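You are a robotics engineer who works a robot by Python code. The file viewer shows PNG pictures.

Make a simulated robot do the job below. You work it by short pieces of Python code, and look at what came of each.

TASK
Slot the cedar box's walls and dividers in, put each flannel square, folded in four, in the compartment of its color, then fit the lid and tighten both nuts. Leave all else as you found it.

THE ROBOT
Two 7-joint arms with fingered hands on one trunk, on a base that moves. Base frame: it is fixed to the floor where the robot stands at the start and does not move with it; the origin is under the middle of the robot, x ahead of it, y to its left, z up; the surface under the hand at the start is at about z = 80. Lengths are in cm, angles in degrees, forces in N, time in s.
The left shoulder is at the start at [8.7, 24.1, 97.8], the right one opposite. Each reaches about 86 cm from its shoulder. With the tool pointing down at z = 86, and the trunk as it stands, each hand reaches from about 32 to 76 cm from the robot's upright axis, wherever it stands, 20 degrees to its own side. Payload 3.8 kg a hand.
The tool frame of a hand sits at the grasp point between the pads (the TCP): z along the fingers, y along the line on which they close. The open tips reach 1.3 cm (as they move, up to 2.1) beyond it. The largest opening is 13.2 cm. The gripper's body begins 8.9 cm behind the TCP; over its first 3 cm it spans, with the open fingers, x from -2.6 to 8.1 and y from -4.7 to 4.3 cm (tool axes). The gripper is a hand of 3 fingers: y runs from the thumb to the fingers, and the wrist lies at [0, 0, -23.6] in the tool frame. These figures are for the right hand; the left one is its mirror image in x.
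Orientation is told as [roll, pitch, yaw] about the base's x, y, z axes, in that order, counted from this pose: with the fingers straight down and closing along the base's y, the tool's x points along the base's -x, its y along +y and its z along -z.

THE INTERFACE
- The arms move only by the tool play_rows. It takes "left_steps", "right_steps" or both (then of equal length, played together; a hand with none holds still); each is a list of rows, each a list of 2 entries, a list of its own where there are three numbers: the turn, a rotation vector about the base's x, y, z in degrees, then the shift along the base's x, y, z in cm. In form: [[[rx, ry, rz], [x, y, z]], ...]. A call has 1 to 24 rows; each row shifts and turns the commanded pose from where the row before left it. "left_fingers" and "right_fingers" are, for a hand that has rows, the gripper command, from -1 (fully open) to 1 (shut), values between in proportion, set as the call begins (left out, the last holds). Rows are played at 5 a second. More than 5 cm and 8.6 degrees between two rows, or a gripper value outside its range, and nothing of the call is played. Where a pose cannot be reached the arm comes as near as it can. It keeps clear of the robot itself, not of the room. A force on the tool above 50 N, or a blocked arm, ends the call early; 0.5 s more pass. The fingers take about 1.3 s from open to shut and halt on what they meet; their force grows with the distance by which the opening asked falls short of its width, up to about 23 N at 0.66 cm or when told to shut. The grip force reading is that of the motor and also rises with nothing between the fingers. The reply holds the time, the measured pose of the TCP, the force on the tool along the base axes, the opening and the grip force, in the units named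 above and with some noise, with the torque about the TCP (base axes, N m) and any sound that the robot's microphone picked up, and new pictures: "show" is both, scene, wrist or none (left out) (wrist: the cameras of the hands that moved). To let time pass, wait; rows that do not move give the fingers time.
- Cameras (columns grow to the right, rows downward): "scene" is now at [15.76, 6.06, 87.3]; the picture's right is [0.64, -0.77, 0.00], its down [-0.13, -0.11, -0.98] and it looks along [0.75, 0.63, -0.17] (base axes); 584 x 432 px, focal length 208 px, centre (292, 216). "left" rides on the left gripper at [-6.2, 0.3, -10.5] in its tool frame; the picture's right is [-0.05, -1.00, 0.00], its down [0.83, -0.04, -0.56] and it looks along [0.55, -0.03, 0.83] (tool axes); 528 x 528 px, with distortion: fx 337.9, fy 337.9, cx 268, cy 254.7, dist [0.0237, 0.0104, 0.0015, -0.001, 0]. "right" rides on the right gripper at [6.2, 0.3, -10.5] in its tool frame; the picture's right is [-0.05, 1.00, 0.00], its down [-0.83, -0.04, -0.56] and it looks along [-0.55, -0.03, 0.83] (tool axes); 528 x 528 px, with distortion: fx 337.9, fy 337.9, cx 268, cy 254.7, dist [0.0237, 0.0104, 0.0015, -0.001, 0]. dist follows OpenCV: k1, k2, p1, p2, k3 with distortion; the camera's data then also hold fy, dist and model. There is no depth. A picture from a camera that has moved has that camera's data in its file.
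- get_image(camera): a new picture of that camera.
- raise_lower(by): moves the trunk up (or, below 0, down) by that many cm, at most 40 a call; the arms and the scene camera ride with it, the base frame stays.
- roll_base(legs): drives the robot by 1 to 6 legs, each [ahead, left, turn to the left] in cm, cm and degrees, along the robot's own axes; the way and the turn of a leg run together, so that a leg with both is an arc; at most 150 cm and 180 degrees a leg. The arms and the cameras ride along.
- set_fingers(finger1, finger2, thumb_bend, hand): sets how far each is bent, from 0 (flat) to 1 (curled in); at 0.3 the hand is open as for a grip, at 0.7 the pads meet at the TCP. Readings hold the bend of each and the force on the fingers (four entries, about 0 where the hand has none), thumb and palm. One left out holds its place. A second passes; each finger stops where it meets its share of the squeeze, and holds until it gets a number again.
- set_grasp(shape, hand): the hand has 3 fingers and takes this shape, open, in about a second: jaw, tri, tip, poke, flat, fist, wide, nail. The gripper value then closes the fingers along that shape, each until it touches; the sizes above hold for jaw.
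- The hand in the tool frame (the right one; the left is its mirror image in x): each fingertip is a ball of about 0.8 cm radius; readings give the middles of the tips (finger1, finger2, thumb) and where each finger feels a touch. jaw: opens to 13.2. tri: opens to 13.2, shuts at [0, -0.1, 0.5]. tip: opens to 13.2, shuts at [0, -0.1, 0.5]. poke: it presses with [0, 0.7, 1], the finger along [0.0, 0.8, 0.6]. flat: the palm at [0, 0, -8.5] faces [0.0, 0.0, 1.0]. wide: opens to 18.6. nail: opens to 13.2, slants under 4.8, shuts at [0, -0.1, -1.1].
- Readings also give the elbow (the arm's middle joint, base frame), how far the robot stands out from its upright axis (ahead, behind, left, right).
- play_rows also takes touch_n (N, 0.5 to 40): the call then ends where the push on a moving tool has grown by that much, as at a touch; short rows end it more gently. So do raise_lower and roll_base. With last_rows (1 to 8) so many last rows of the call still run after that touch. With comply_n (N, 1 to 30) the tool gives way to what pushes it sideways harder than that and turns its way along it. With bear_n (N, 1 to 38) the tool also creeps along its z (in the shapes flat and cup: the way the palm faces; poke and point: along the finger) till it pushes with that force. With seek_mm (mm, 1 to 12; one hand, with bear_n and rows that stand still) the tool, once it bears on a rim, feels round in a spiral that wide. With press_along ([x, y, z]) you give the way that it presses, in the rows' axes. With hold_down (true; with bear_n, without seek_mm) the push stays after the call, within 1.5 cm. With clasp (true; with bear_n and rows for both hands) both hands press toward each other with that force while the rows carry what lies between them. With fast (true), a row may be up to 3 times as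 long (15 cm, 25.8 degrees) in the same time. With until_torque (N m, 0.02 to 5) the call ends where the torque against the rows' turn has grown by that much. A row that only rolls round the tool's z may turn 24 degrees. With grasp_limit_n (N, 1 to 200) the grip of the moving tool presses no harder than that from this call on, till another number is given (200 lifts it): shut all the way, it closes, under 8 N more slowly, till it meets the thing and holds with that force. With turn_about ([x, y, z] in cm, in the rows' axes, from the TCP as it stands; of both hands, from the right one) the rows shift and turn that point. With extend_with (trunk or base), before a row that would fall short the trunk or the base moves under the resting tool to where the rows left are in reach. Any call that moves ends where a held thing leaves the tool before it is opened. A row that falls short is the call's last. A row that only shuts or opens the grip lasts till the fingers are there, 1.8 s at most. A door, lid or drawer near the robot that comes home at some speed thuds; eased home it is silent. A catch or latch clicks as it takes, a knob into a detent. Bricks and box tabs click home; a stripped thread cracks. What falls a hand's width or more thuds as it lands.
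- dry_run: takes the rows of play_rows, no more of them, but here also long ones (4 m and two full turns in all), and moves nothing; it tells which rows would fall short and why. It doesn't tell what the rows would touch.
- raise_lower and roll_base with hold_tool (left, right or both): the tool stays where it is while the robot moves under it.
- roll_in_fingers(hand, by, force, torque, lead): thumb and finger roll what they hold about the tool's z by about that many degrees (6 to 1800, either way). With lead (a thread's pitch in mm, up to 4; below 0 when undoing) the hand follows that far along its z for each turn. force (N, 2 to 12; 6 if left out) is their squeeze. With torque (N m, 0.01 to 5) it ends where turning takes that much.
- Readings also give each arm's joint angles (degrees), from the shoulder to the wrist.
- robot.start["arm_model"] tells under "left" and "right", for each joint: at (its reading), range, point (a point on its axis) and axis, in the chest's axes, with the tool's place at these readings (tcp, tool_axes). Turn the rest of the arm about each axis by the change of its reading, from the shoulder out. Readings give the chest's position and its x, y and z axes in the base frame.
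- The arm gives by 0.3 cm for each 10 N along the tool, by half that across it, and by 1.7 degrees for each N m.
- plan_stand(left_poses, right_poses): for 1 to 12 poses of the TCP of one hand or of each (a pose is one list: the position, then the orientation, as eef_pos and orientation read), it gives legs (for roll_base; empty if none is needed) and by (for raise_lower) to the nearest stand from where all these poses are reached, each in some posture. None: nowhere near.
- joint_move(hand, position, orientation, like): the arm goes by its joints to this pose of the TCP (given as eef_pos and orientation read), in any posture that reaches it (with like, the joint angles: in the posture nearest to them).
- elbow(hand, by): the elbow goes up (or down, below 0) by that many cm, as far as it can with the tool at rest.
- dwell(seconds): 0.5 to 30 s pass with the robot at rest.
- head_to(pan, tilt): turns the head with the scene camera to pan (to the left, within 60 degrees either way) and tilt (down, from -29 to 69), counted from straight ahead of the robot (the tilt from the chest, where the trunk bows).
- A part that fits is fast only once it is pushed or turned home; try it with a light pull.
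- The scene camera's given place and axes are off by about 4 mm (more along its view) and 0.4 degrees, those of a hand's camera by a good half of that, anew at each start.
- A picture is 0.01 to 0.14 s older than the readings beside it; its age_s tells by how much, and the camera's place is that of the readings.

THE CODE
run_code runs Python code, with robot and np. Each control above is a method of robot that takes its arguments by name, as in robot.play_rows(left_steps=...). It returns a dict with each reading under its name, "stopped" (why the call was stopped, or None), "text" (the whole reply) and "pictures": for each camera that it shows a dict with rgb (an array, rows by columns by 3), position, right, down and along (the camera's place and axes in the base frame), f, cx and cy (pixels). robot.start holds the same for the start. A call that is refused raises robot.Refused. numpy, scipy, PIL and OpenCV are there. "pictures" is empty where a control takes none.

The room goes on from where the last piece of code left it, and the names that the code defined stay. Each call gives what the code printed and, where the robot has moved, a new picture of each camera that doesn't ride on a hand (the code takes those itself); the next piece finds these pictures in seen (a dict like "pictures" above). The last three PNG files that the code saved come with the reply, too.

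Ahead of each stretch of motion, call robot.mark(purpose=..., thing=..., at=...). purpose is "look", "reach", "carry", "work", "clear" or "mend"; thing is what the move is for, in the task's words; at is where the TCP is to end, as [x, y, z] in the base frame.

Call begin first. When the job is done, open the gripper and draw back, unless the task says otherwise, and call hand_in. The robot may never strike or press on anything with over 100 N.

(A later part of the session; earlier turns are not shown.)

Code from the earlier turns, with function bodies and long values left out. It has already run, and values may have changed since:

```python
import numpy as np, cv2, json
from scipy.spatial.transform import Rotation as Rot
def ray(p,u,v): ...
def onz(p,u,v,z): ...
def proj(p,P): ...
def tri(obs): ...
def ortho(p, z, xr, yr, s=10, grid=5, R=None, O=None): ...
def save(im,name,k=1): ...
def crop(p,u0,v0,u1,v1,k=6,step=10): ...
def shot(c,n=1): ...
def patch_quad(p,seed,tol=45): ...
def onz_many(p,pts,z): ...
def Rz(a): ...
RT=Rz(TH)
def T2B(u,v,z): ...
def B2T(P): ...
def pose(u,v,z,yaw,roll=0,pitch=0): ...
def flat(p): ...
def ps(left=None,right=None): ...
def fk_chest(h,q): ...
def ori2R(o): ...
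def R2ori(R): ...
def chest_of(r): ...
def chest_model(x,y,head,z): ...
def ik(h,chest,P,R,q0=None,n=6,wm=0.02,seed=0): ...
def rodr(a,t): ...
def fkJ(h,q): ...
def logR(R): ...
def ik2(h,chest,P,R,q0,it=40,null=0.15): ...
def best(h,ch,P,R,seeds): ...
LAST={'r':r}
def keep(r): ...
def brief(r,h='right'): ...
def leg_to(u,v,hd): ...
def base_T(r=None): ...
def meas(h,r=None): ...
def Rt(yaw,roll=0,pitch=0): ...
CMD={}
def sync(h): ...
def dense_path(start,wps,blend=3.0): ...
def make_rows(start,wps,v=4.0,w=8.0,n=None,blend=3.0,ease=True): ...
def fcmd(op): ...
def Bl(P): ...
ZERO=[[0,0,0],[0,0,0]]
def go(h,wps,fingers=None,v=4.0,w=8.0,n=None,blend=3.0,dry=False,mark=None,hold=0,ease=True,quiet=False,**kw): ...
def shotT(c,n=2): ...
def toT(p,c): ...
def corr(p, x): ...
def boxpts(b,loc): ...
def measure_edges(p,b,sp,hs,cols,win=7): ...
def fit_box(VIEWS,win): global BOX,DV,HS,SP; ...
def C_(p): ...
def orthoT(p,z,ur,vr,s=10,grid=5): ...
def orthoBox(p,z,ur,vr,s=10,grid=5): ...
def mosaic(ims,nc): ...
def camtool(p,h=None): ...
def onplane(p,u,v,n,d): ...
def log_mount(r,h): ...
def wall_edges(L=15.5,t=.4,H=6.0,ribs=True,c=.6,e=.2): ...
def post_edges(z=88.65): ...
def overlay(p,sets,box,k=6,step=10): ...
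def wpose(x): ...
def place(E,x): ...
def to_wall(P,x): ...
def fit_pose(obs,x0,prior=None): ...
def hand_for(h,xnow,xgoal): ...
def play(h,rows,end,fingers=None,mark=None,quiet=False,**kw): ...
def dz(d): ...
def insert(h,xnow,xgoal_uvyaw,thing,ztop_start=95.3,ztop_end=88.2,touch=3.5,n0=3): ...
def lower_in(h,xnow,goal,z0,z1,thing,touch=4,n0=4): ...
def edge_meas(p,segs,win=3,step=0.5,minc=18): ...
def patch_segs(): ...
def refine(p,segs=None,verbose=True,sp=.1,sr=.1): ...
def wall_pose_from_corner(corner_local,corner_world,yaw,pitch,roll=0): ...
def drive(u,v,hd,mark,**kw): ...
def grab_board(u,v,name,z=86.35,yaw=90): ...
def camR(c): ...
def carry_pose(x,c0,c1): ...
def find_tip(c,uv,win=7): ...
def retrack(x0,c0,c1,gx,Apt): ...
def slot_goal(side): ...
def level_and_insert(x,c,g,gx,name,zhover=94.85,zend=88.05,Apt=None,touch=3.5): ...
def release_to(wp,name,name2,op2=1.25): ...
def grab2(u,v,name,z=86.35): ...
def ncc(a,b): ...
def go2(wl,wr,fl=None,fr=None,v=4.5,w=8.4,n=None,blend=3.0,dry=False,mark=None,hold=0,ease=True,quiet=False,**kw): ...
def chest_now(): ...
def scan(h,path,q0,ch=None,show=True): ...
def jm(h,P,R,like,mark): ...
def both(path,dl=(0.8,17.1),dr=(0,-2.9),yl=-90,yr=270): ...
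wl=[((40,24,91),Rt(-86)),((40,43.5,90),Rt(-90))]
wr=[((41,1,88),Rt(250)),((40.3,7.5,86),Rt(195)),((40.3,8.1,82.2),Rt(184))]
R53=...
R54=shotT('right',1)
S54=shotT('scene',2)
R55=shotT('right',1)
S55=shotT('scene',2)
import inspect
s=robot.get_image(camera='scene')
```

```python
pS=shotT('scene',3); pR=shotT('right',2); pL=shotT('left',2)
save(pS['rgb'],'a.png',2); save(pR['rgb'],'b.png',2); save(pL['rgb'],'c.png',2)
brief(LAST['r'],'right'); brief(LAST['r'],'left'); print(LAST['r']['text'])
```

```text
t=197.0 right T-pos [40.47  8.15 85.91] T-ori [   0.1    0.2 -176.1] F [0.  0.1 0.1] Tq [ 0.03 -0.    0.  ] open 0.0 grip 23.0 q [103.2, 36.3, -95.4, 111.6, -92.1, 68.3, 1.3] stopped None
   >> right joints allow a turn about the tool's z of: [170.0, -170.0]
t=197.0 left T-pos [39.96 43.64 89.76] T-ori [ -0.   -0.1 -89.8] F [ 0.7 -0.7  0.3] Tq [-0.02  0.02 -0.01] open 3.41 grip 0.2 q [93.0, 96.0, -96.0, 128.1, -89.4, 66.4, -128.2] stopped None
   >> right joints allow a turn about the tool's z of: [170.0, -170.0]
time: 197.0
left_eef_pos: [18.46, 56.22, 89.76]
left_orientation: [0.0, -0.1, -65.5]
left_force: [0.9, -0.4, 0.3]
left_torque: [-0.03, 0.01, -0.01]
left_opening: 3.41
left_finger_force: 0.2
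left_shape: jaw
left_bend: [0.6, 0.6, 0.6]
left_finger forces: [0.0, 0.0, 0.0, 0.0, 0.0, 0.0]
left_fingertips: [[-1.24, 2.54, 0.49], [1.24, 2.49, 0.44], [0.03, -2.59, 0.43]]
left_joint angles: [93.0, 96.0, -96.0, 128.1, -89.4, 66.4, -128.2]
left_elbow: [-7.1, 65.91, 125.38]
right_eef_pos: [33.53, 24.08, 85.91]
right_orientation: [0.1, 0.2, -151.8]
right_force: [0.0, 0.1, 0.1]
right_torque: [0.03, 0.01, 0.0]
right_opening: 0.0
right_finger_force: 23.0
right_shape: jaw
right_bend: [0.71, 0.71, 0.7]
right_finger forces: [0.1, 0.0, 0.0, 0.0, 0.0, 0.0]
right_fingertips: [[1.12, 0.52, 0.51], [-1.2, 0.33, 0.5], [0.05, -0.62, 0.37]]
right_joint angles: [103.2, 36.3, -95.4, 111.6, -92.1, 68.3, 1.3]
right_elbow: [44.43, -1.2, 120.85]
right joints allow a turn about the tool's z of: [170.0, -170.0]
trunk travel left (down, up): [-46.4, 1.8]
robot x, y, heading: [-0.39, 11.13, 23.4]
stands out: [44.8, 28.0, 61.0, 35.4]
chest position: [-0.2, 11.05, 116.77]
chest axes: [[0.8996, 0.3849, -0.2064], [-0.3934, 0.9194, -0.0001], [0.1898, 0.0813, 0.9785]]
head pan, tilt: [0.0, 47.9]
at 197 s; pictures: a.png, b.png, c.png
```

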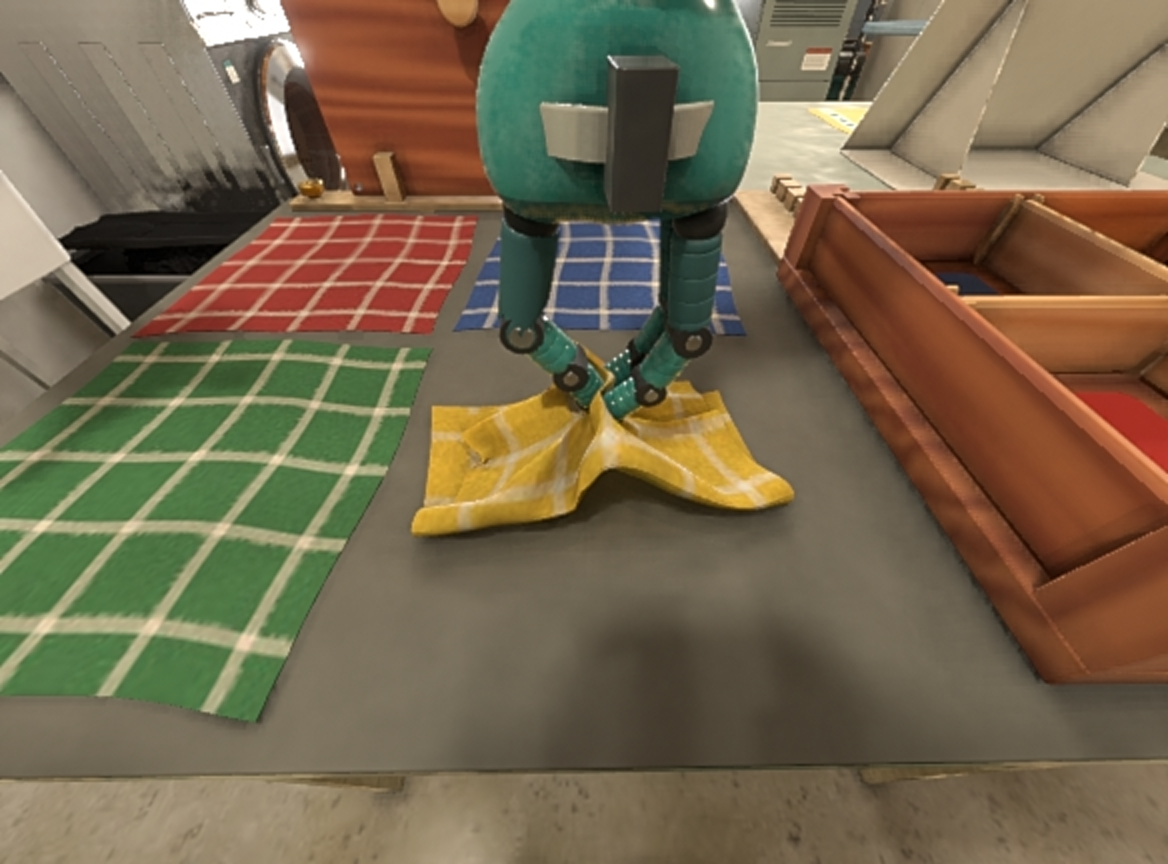

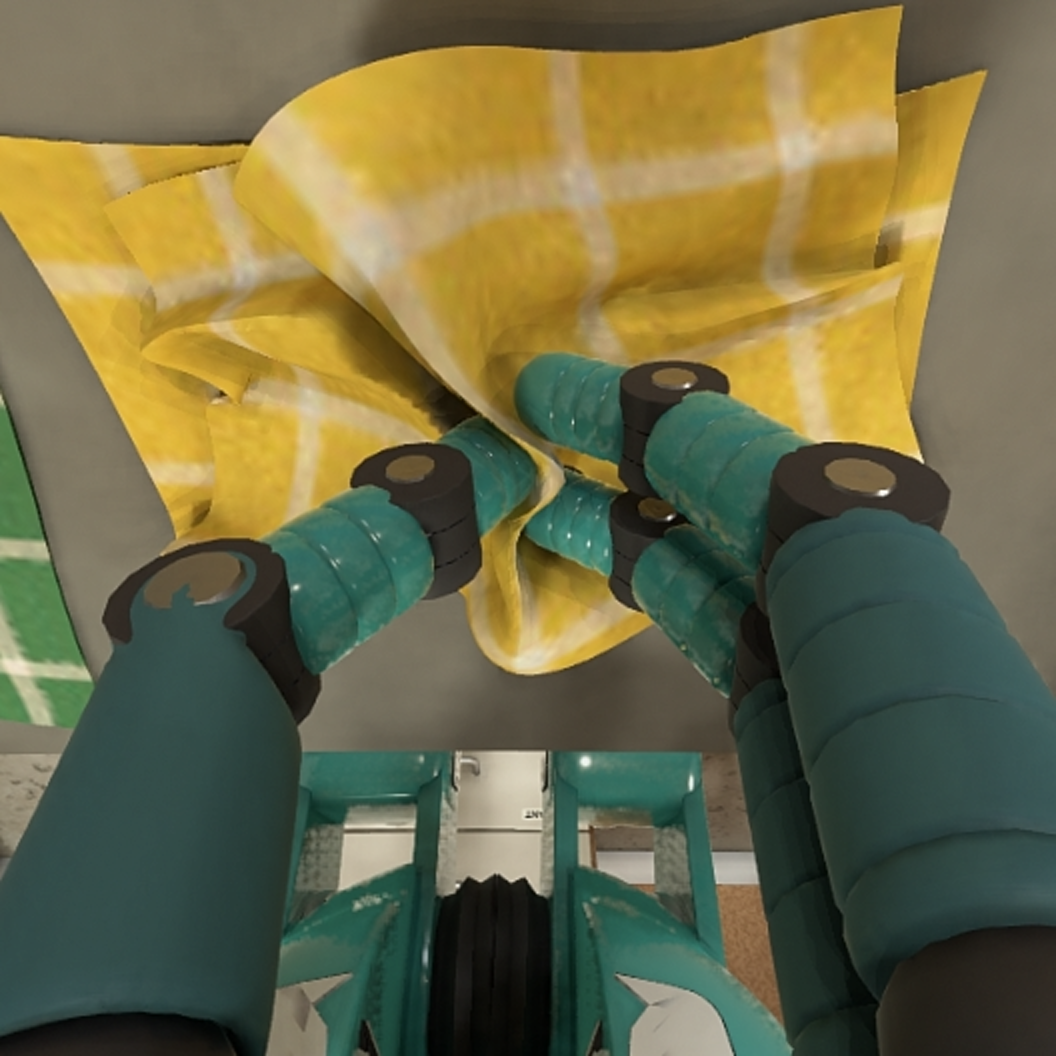

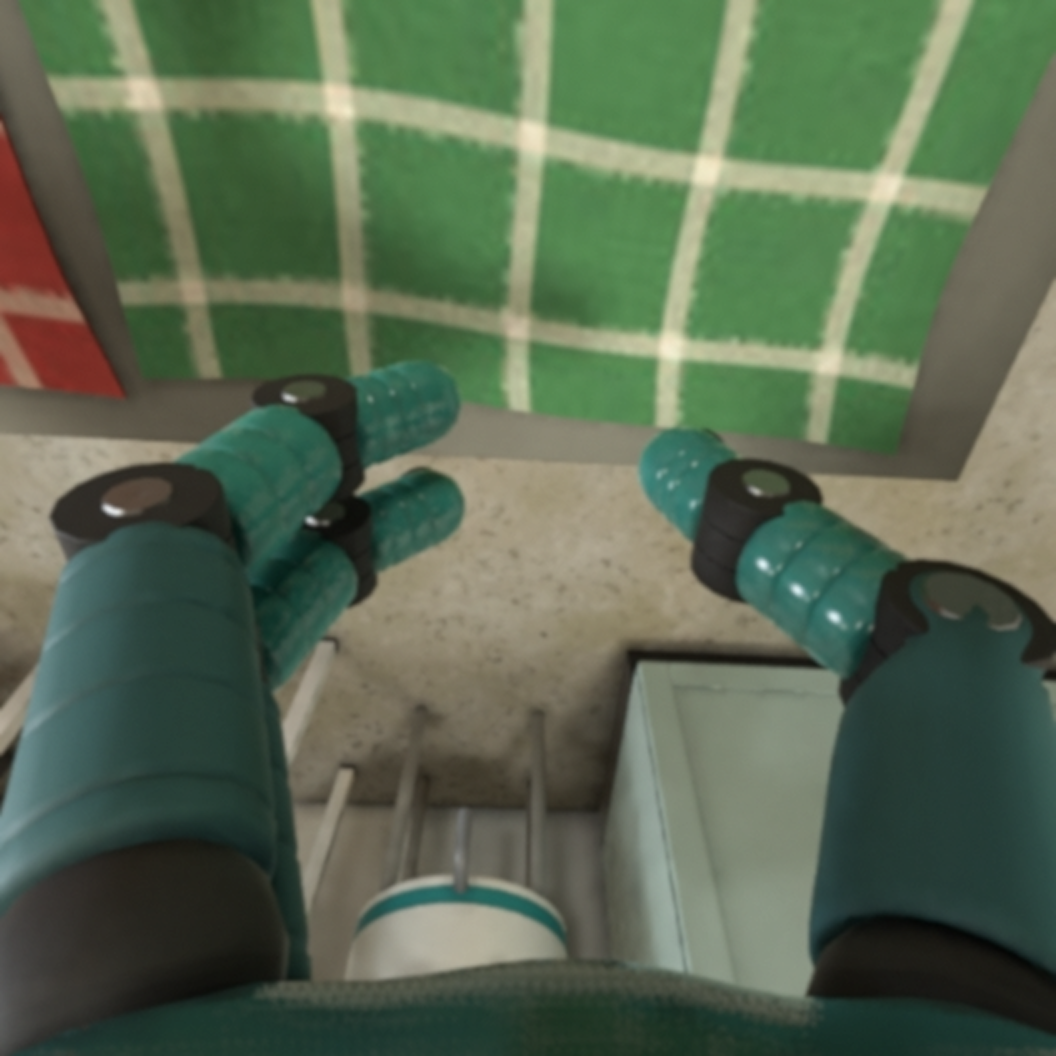

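```python
def tiltT(R,du=0,dv=0): return Rot.from_rotvec(np.radians([du,dv,0])).as_matrix()@R
def tips(h):
    r=LAST['r']; P=B2T(r[h+'_eef_pos']); Rm=RT.T@ori2R(r[h+'_orientation'])
    return np.round(P+np.array(r[h+'_fingertips'])@Rm.T,2)
print(CMD['right'][0], tips('right'))
Rr=tiltT(Rt(184),du=-1.3)
r=go('right',[((40.45,8.2,82.0),Rr)],v=1.2,mark=('mend','yellow flannel square'),hold=1)
print(tips('right'), r['right_finger forces'])
pS=shotT('scene',3); pR=shotT('right',2)
save(crop(pS,180,150,430,300,4),'a.png'); save(pR['rgb'],'b.png',2)
save(orthoT(C_(pS),80.3,(28,52),(-9,25),25),'c.png')
```

```text
[40.45  8.2  86.  ] [[41.62  7.71 85.4 ]
 [39.3   7.74 85.41]
 [40.48  8.77 85.54]]
t=198.5 right T-pos [40.44  8.34 82.05] T-ori [   1.7   -0.2 -176.1] F [1.2 0.4 3.1] Tq [ 0.01 -0.04  0.  ] open 0.0 grip 23.2 q [99.9, 32.8, -98.1, 108.0, -95.8, 67.3, 1.7] stopped None
   >> right joints allow a turn about the tool's z of: [170.0, -170.0]
[[41.6   7.88 81.55]
 [39.27  7.91 81.56]
 [40.45  8.95 81.66]] [0.0, 0.0, 0.0, 0.0, 0.1, 0.1]
at 199 s; pictures: scene, a.png, b.png, c.png
```

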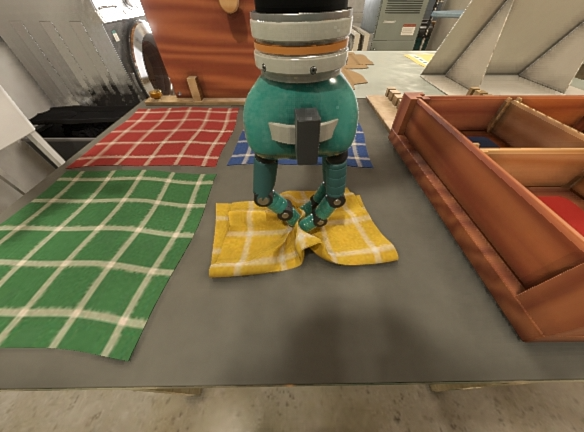

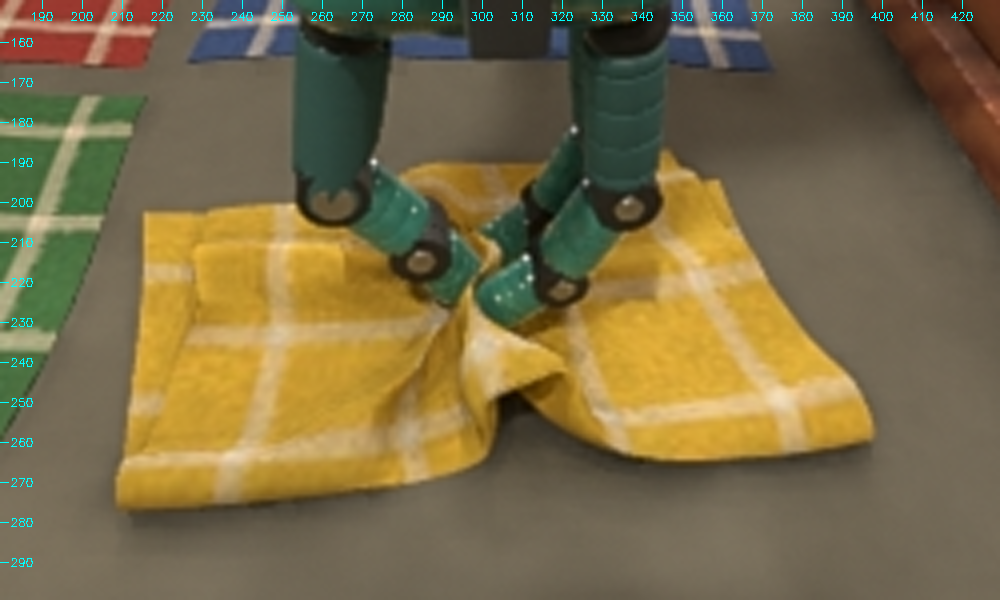

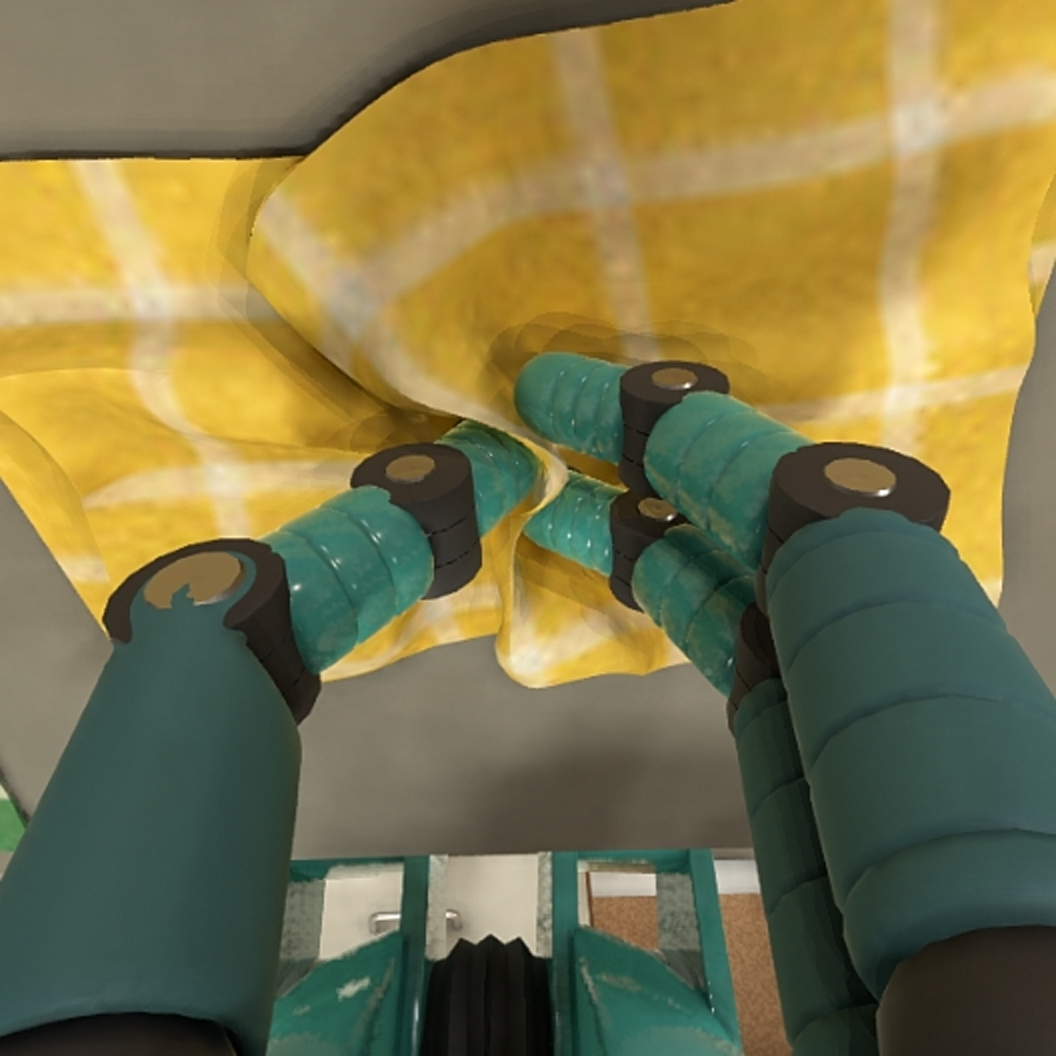

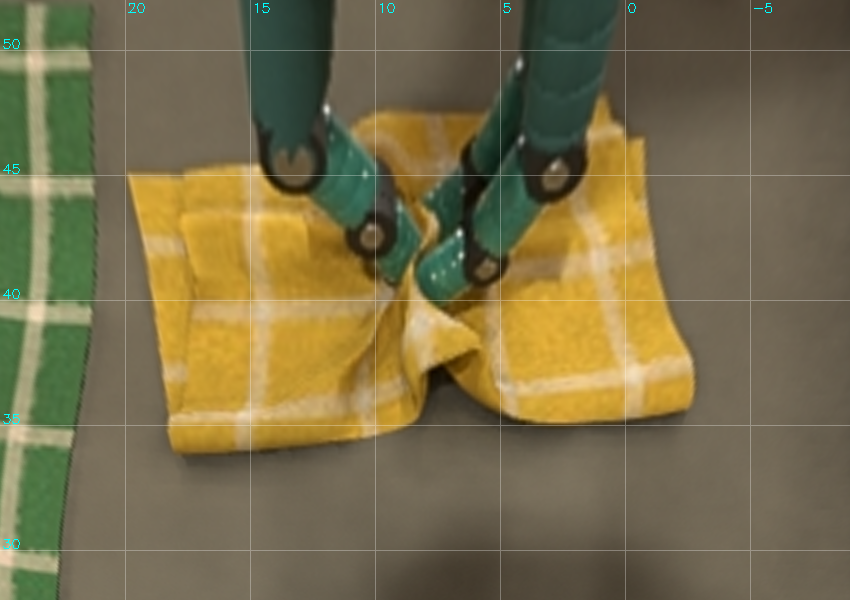

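```python
sync('right')
def rowT(du=0,dv=0,dzz=0,rot=(0,0,0)): return [[round(float(a),3) for a in RT@np.array(rot,float)],[round(float(a),3) for a in RT@np.array([du,dv,dzz],float)]]
def look3(h='right',ur=(28,52),vr=(-9,25),z=80.3,cr=(180,150,430,300)):
    global pS,pR
    pS=shotT('scene',3); pR=shotT(h,2)
    save(crop(pS,*cr,4),'a.png'); save(pR['rgb'],'b.png',2)
    save(orthoT(C_(pS),z,ur,vr,25),'c.png')
robot.mark(purpose='mend',thing='yellow flannel square',at=Bl((40.45,7.9,81.8)))
r=keep(robot.play_rows(right_steps=[rowT(0,-0.05)]*8,right_fingers=fcmd(7.0),bear_n=1.5)); sync('right'); brief(r)
print(tips('right'), r['right_finger forces'])
look3()
```

```text
t=201.2 right T-pos [40.49  7.94 81.8 ] T-ori [   1.7   -0.3 -176.1] F [ 0.6 -0.7  1.7] Tq [ 0.05  0.03 -0.01] open 6.98 grip 0.0 q [99.5, 33.2, -98.4, 108.2, -96.3, 67.0, 1.7] stopped None
   >> right joints allow a turn about the tool's z of: [170.0, -170.0]
[[41.92  3.74 81.43]
 [39.58  3.5  81.5 ]
 [40.12 12.3  81.25]] [0.0, 0.1, 0.0, 0.1, 0.1, 0.0]
at 201 s; pictures: scene, a.png, b.png, c.png
```

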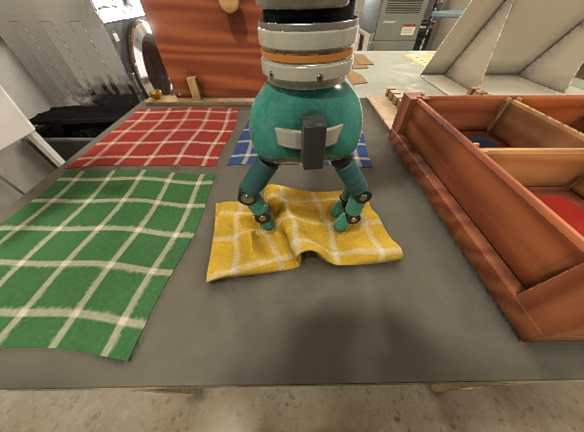

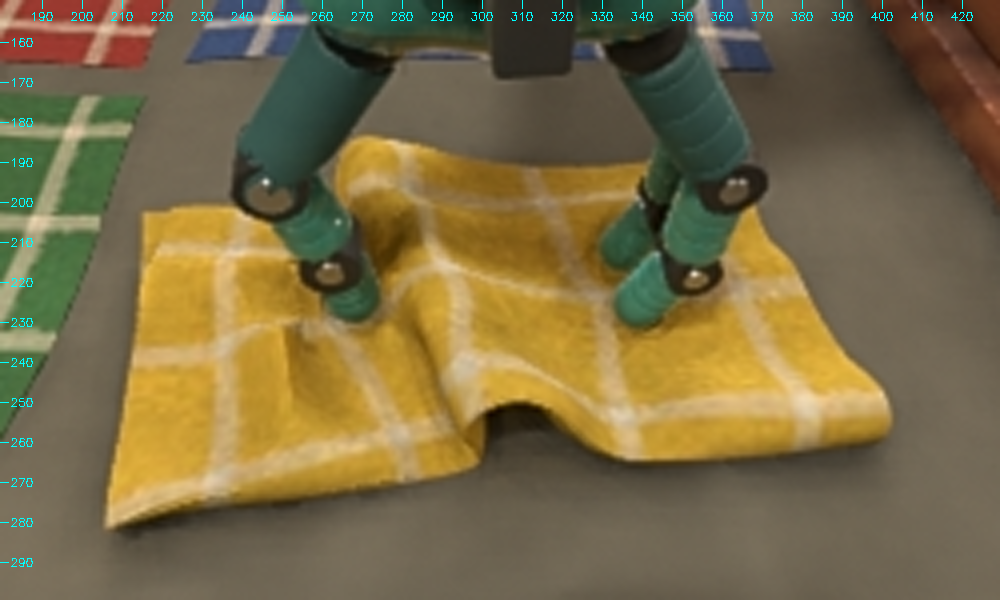

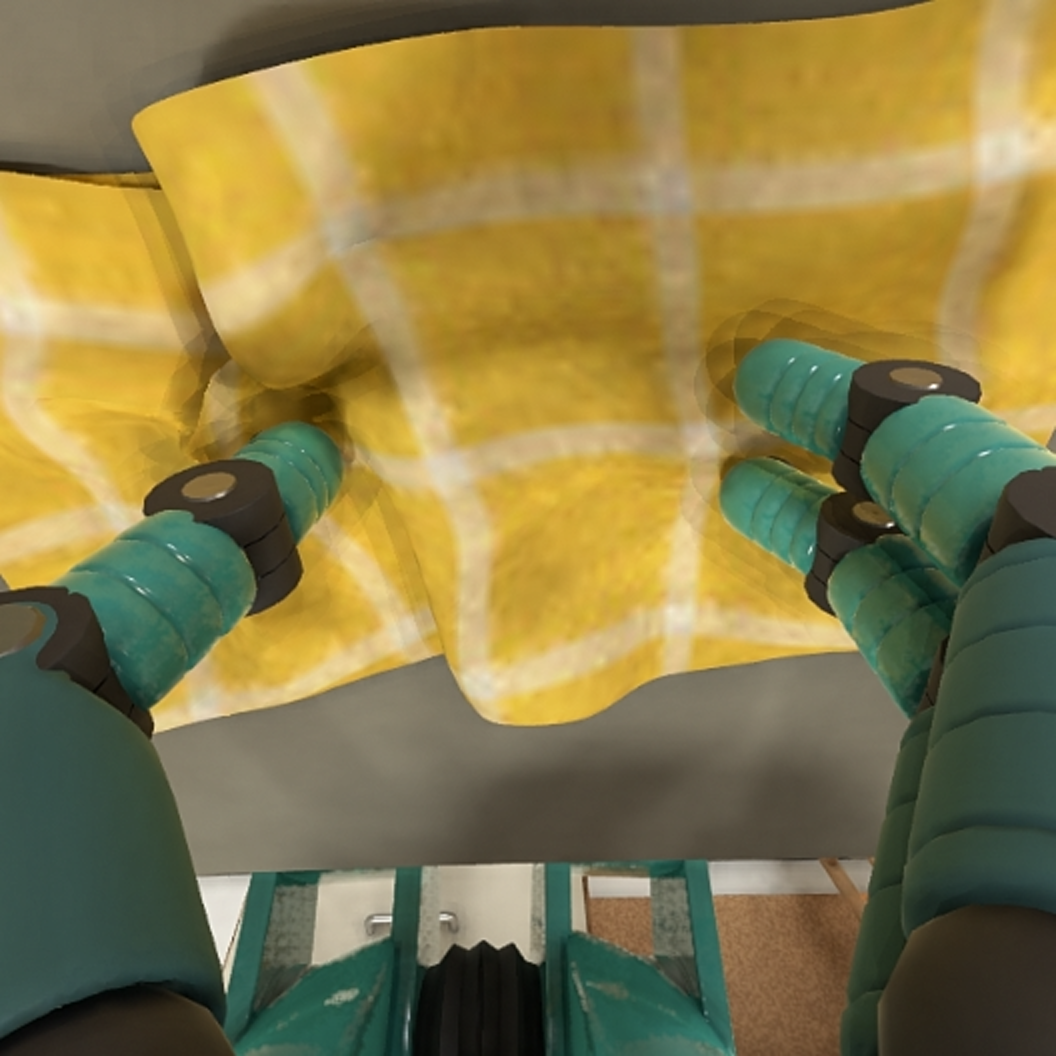

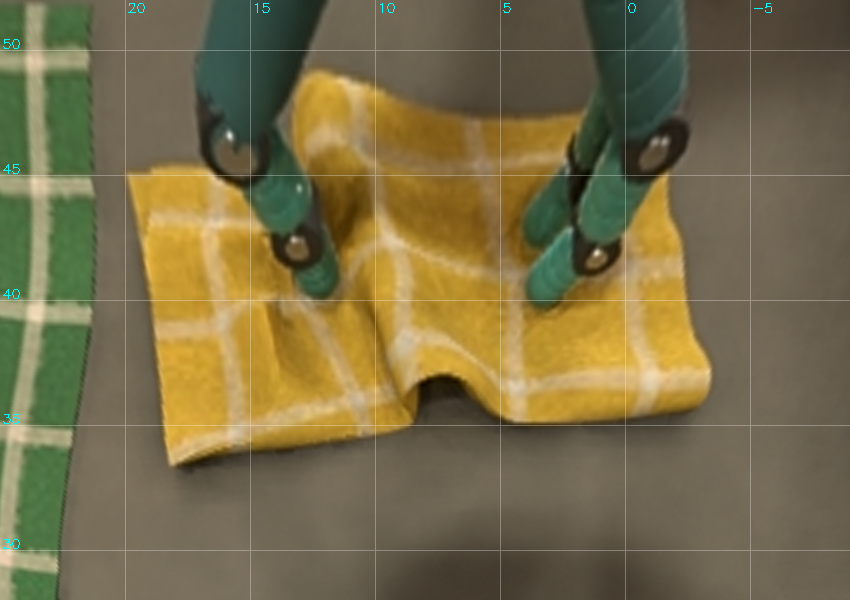

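```python
robot.mark(purpose='mend',thing='yellow flannel square',at=Bl((40.45,7.9,81.5)))
r=keep(robot.play_rows(right_steps=[rowT(rot=(0.5,0,0))]*2+[ZERO]*5,bear_n=7)); sync('right'); brief(r)
print(tips('right'), r['right_finger forces']); print(r['text'])
```

```text
t=202.8 right T-pos [40.54  7.74 81.57] T-ori [   0.5    0.1 -176.1] F [-0.9 -0.   7.2] Tq [0.01 0.04 0.02] open 7.04 grip 0.1 q [98.9, 34.0, -98.4, 108.8, -97.1, 66.0, 1.5] stopped None
   >> right joints allow a turn about the tool's z of: [170.0, -170.0]
[[41.98  3.55 81.12]
 [39.64  3.31 81.17]
 [40.17 12.12 81.11]] [0.0, 0.0, 0.0, 0.0, 0.1, 0.0]
time: 202.8
left_eef_pos: [18.44, 56.19, 89.76]
left_orientation: [0.0, -0.1, -65.5]
left_force: [-0.9, 0.1, -0.1]
left_mean force: [-0.1, 0.12, -0.18]
left_torque: [0.01, -0.02, 0.01]
left_opening: 3.41
left_finger_force: 0.0
left_shape: jaw
left_bend: [0.6, 0.6, 0.6]
left_finger forces: [0.0, 0.0, 0.0, 0.0, 0.0, 0.0]
left_fingertips: [[-1.24, 2.54, 0.49], [1.24, 2.49, 0.44], [0.03, -2.59, 0.43]]
left_joint angles: [93.0, 96.0, -96.1, 128.0, -89.4, 66.4, -128.2]
left_elbow: [-7.1, 65.91, 125.38]
right_eef_pos: [33.76, 23.74, 81.57]
right_orientation: [0.5, 0.1, -151.8]
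right_force: [-0.8, -0.4, 7.2]
right_mean force: [-0.07, -1.07, 6.77]
right_torque: [-0.01, 0.04, 0.02]
right_opening: 7.04
right_finger_force: 0.1
right_shape: jaw
right_bend: [0.49, 0.49, 0.49]
right_finger forces: [0.0, 0.0, 0.0, 0.0, 0.1, 0.0]
right_fingertips: [[1.15, 4.28, 0.49], [-1.2, 4.36, 0.44], [-0.07, -4.39, 0.42]]
right_joint angles: [98.9, 34.0, -98.4, 108.8, -97.1, 66.0, 1.5]
right_elbow: [44.45, -0.61, 117.94]
right joints allow a turn about the tool's z of: [170.0, -170.0]
trunk travel left (down, up): [-46.4, 1.8]
robot x, y, heading: [-0.39, 11.13, 23.4]
stands out: [44.8, 28.0, 61.0, 34.9]
chest position: [-0.23, 11.01, 116.78]
chest axes: [[0.8997, 0.385, -0.2059], [-0.3934, 0.9194, 0.0001], [0.1893, 0.0809, 0.9786]]
head pan, tilt: [0.0, 47.9]
at 203 s; pictures: scene
```

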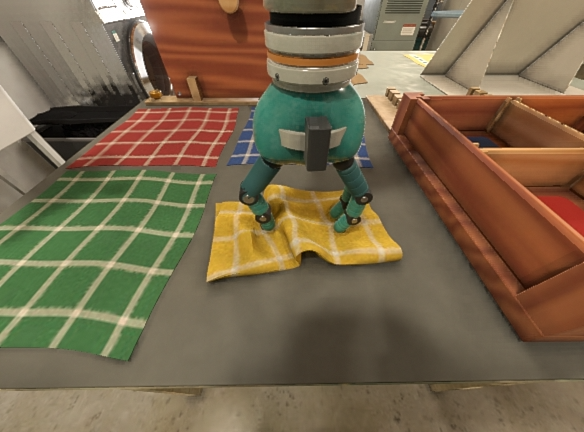

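```python
robot.mark(purpose='reach',thing='yellow flannel square',at=Bl((40.45,7.8,81.5)))
r=keep(robot.play_rows(right_steps=[rowT(rot=(-0.1,0,0))]*3+[ZERO]*5,right_fingers=fcmd(2.5),bear_n=7)); sync('right'); brief(r)
print(tips('right'), r['right_finger forces'], r['right_fingertips'])
look3()
```

```text
t=204.9 right T-pos [40.56  7.76 81.39] T-ori [   0.6    0.2 -176.1] F [ 2.3 -0.2 10.5] Tq [-0.02 -0.    0.  ] open 1.32 grip 1.4 q [98.7, 33.8, -98.5, 108.6, -97.4, 66.0, 1.7] stopped None
   >> right joints allow a turn about the tool's z of: [170.0, -170.0]
[[41.86  6.83 81.09]
 [39.46  6.62 81.06]
 [40.46  8.73 81.33]] [0.0, 0.0, 0.0, 0.1, 0.0, 0.1] [[1.24, 1.01, 0.31], [-1.17, 1.06, 0.34], [-0.03, -0.98, 0.05]]
at 205 s; pictures: scene, a.png, b.png, c.png
```

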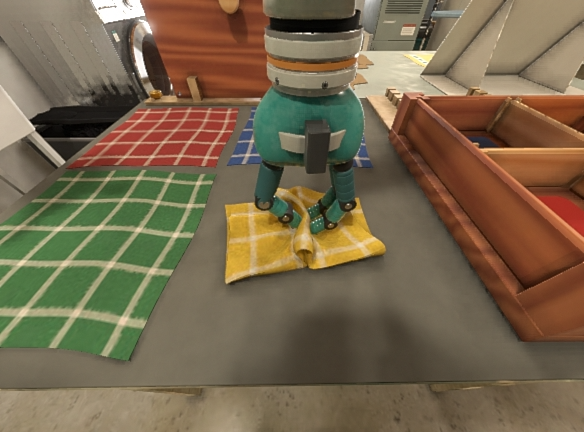

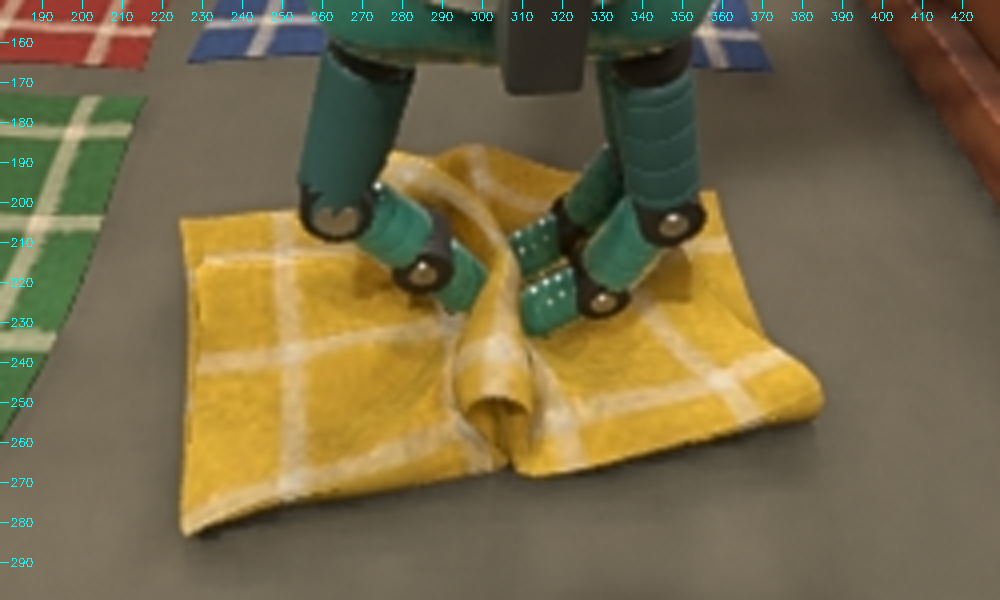

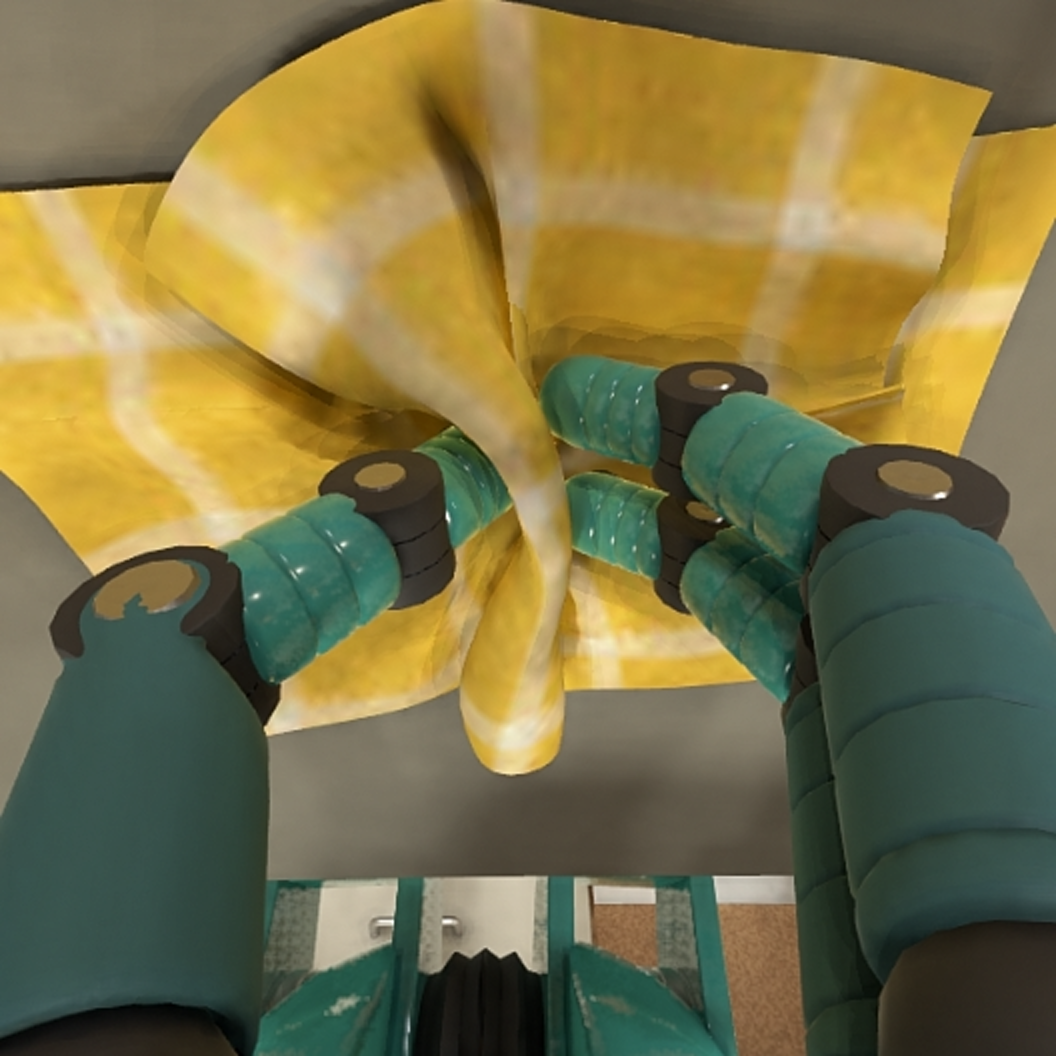

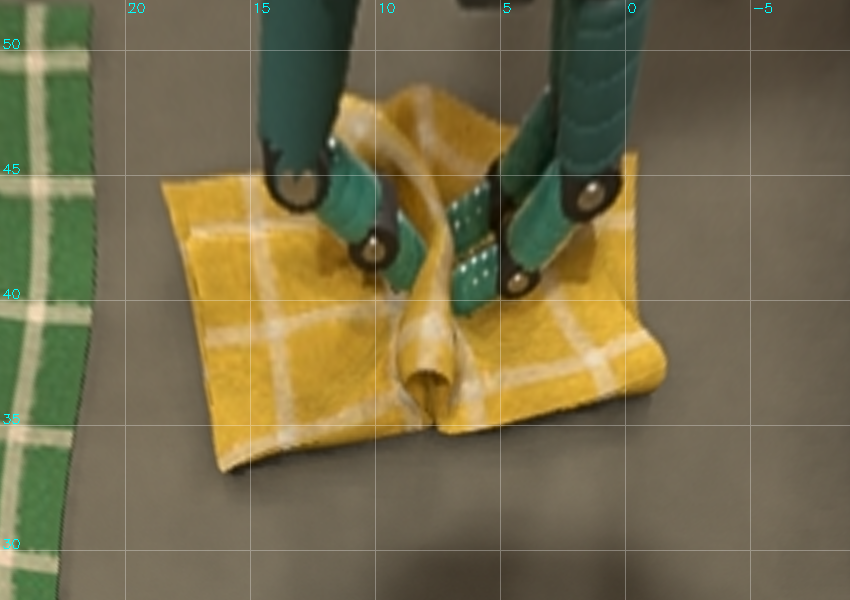

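```python
robot.mark(purpose='reach',thing='yellow flannel square',at=Bl((40.5,7.8,81.4)))
r=keep(robot.play_rows(right_steps=[ZERO]*4,right_fingers=1,bear_n=6)); sync('right'); brief(r)
print(tips('right'), r['right_fingertips'])
r=go('right',[((40.5,7.8,86.0),Rt(184))],v=1.2,mark=('carry','yellow flannel square'),hold=1)
print(r['right_fingertips'])
look3()
```

```text
t=206.1 right T-pos [40.58  7.76 81.43] T-ori [   0.6    0.2 -176.1] F [ 0.9 -0.6  5.9] Tq [-0.04 -0.    0.02] open 1.08 grip 23.2 q [98.8, 33.8, -98.4, 108.6, -97.2, 66.1, 1.6] stopped None
   >> right joints allow a turn about the tool's z of: [170.0, -170.0]
[[41.83  7.03 81.11]
 [39.51  6.81 81.2 ]
 [40.53  8.69 81.32]] [[1.2, 0.81, 0.33], [-1.13, 0.87, 0.24], [0.01, -0.93, 0.1]]
t=207.7 right T-pos [40.41  7.69 85.76] T-ori [   0.4   -0.2 -176.1] F [ 0.9 -0.2  0. ] Tq [-0.04 -0.01  0.  ] open 0.85 grip 23.2 q [102.4, 36.8, -95.0, 111.9, -92.4, 69.0, 1.0] stopped None
   >> right joints allow a turn about the tool's z of: [170.0, -170.0]
[[1.21, 0.82, 0.44], [-1.27, 0.92, 0.44], [0.04, -1.01, 0.25]]
at 208 s; pictures: scene, a.png, b.png, c.png
```

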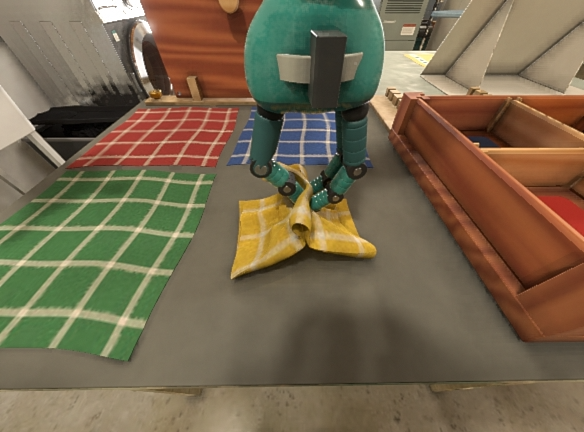

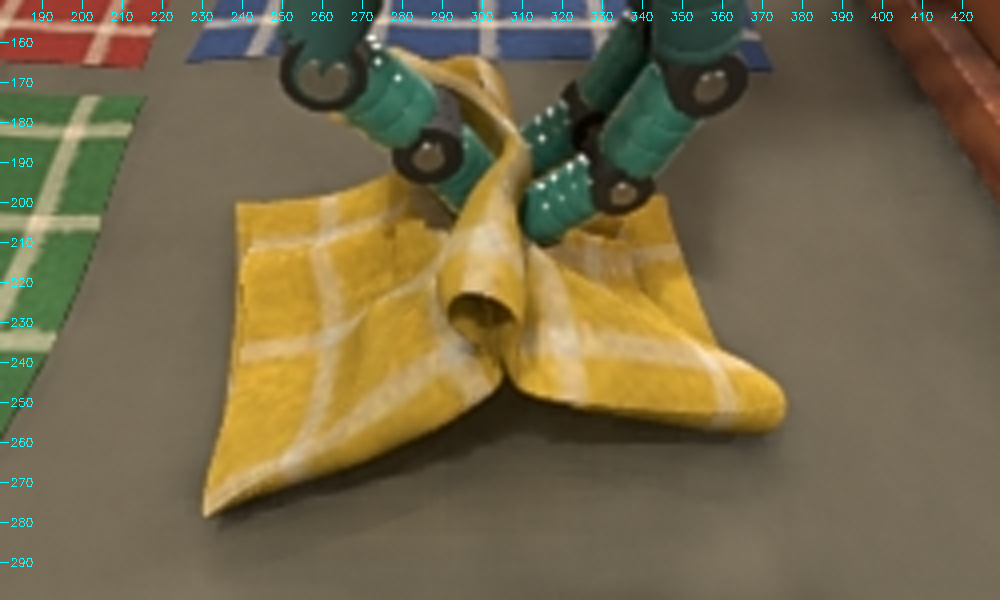

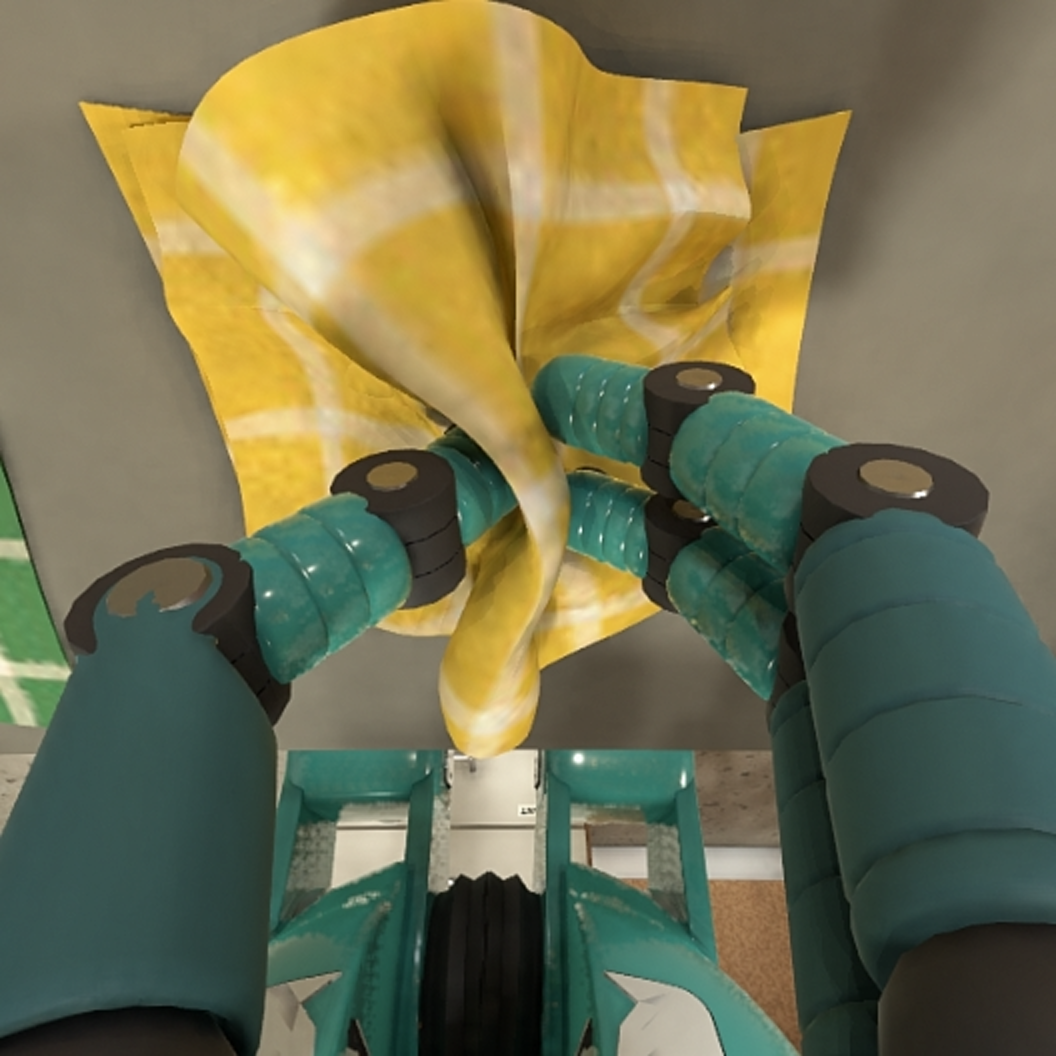

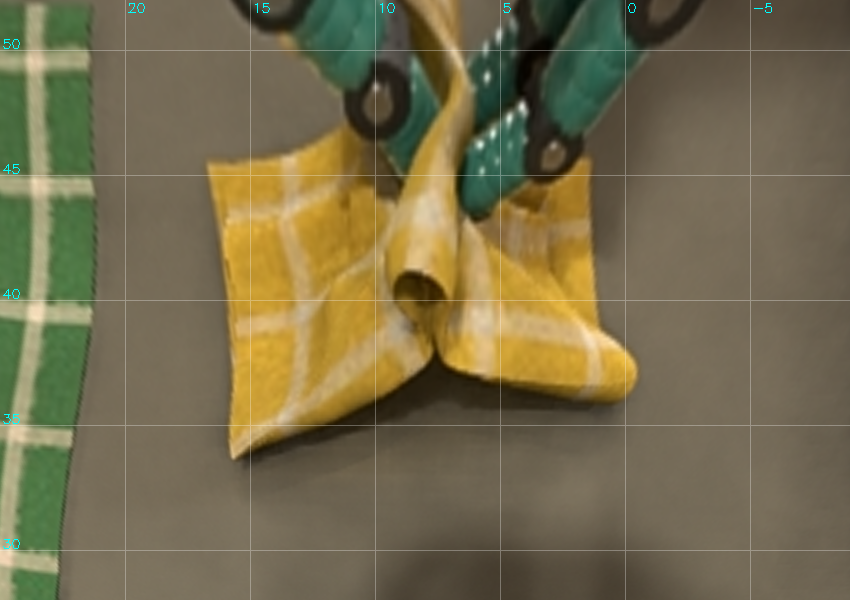

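```python
r=go('right',[((40.5,7.8,90.0),Rt(184)),((41.5,5.5,98.0),Rt(170))],v=2.0,mark=('carry','yellow flannel square'),hold=1)
pS=shotT('scene',3); pR=shotT('right',2); pL=shotT('left',2)
save(pS['rgb'],'a.png',2); save(pR['rgb'],'b.png',2); save(crop(pS,240,20,420,220,5),'c.png')
```

```text
t=209.9 right T-pos [41.37  5.45 97.88] T-ori [  0.3   0.  169.8] F [-0.4 -1.7 -0.6] Tq [ 0.   -0.01 -0.01] open 0.82 grip 22.9 q [112.3, 46.7, -86.9, 114.8, -77.3, 77.2, 8.4] stopped None
   >> right joints allow a turn about the tool's z of: [210.0, -180.0]
at 211 s; pictures: scene, a.png, b.png, c.png
```

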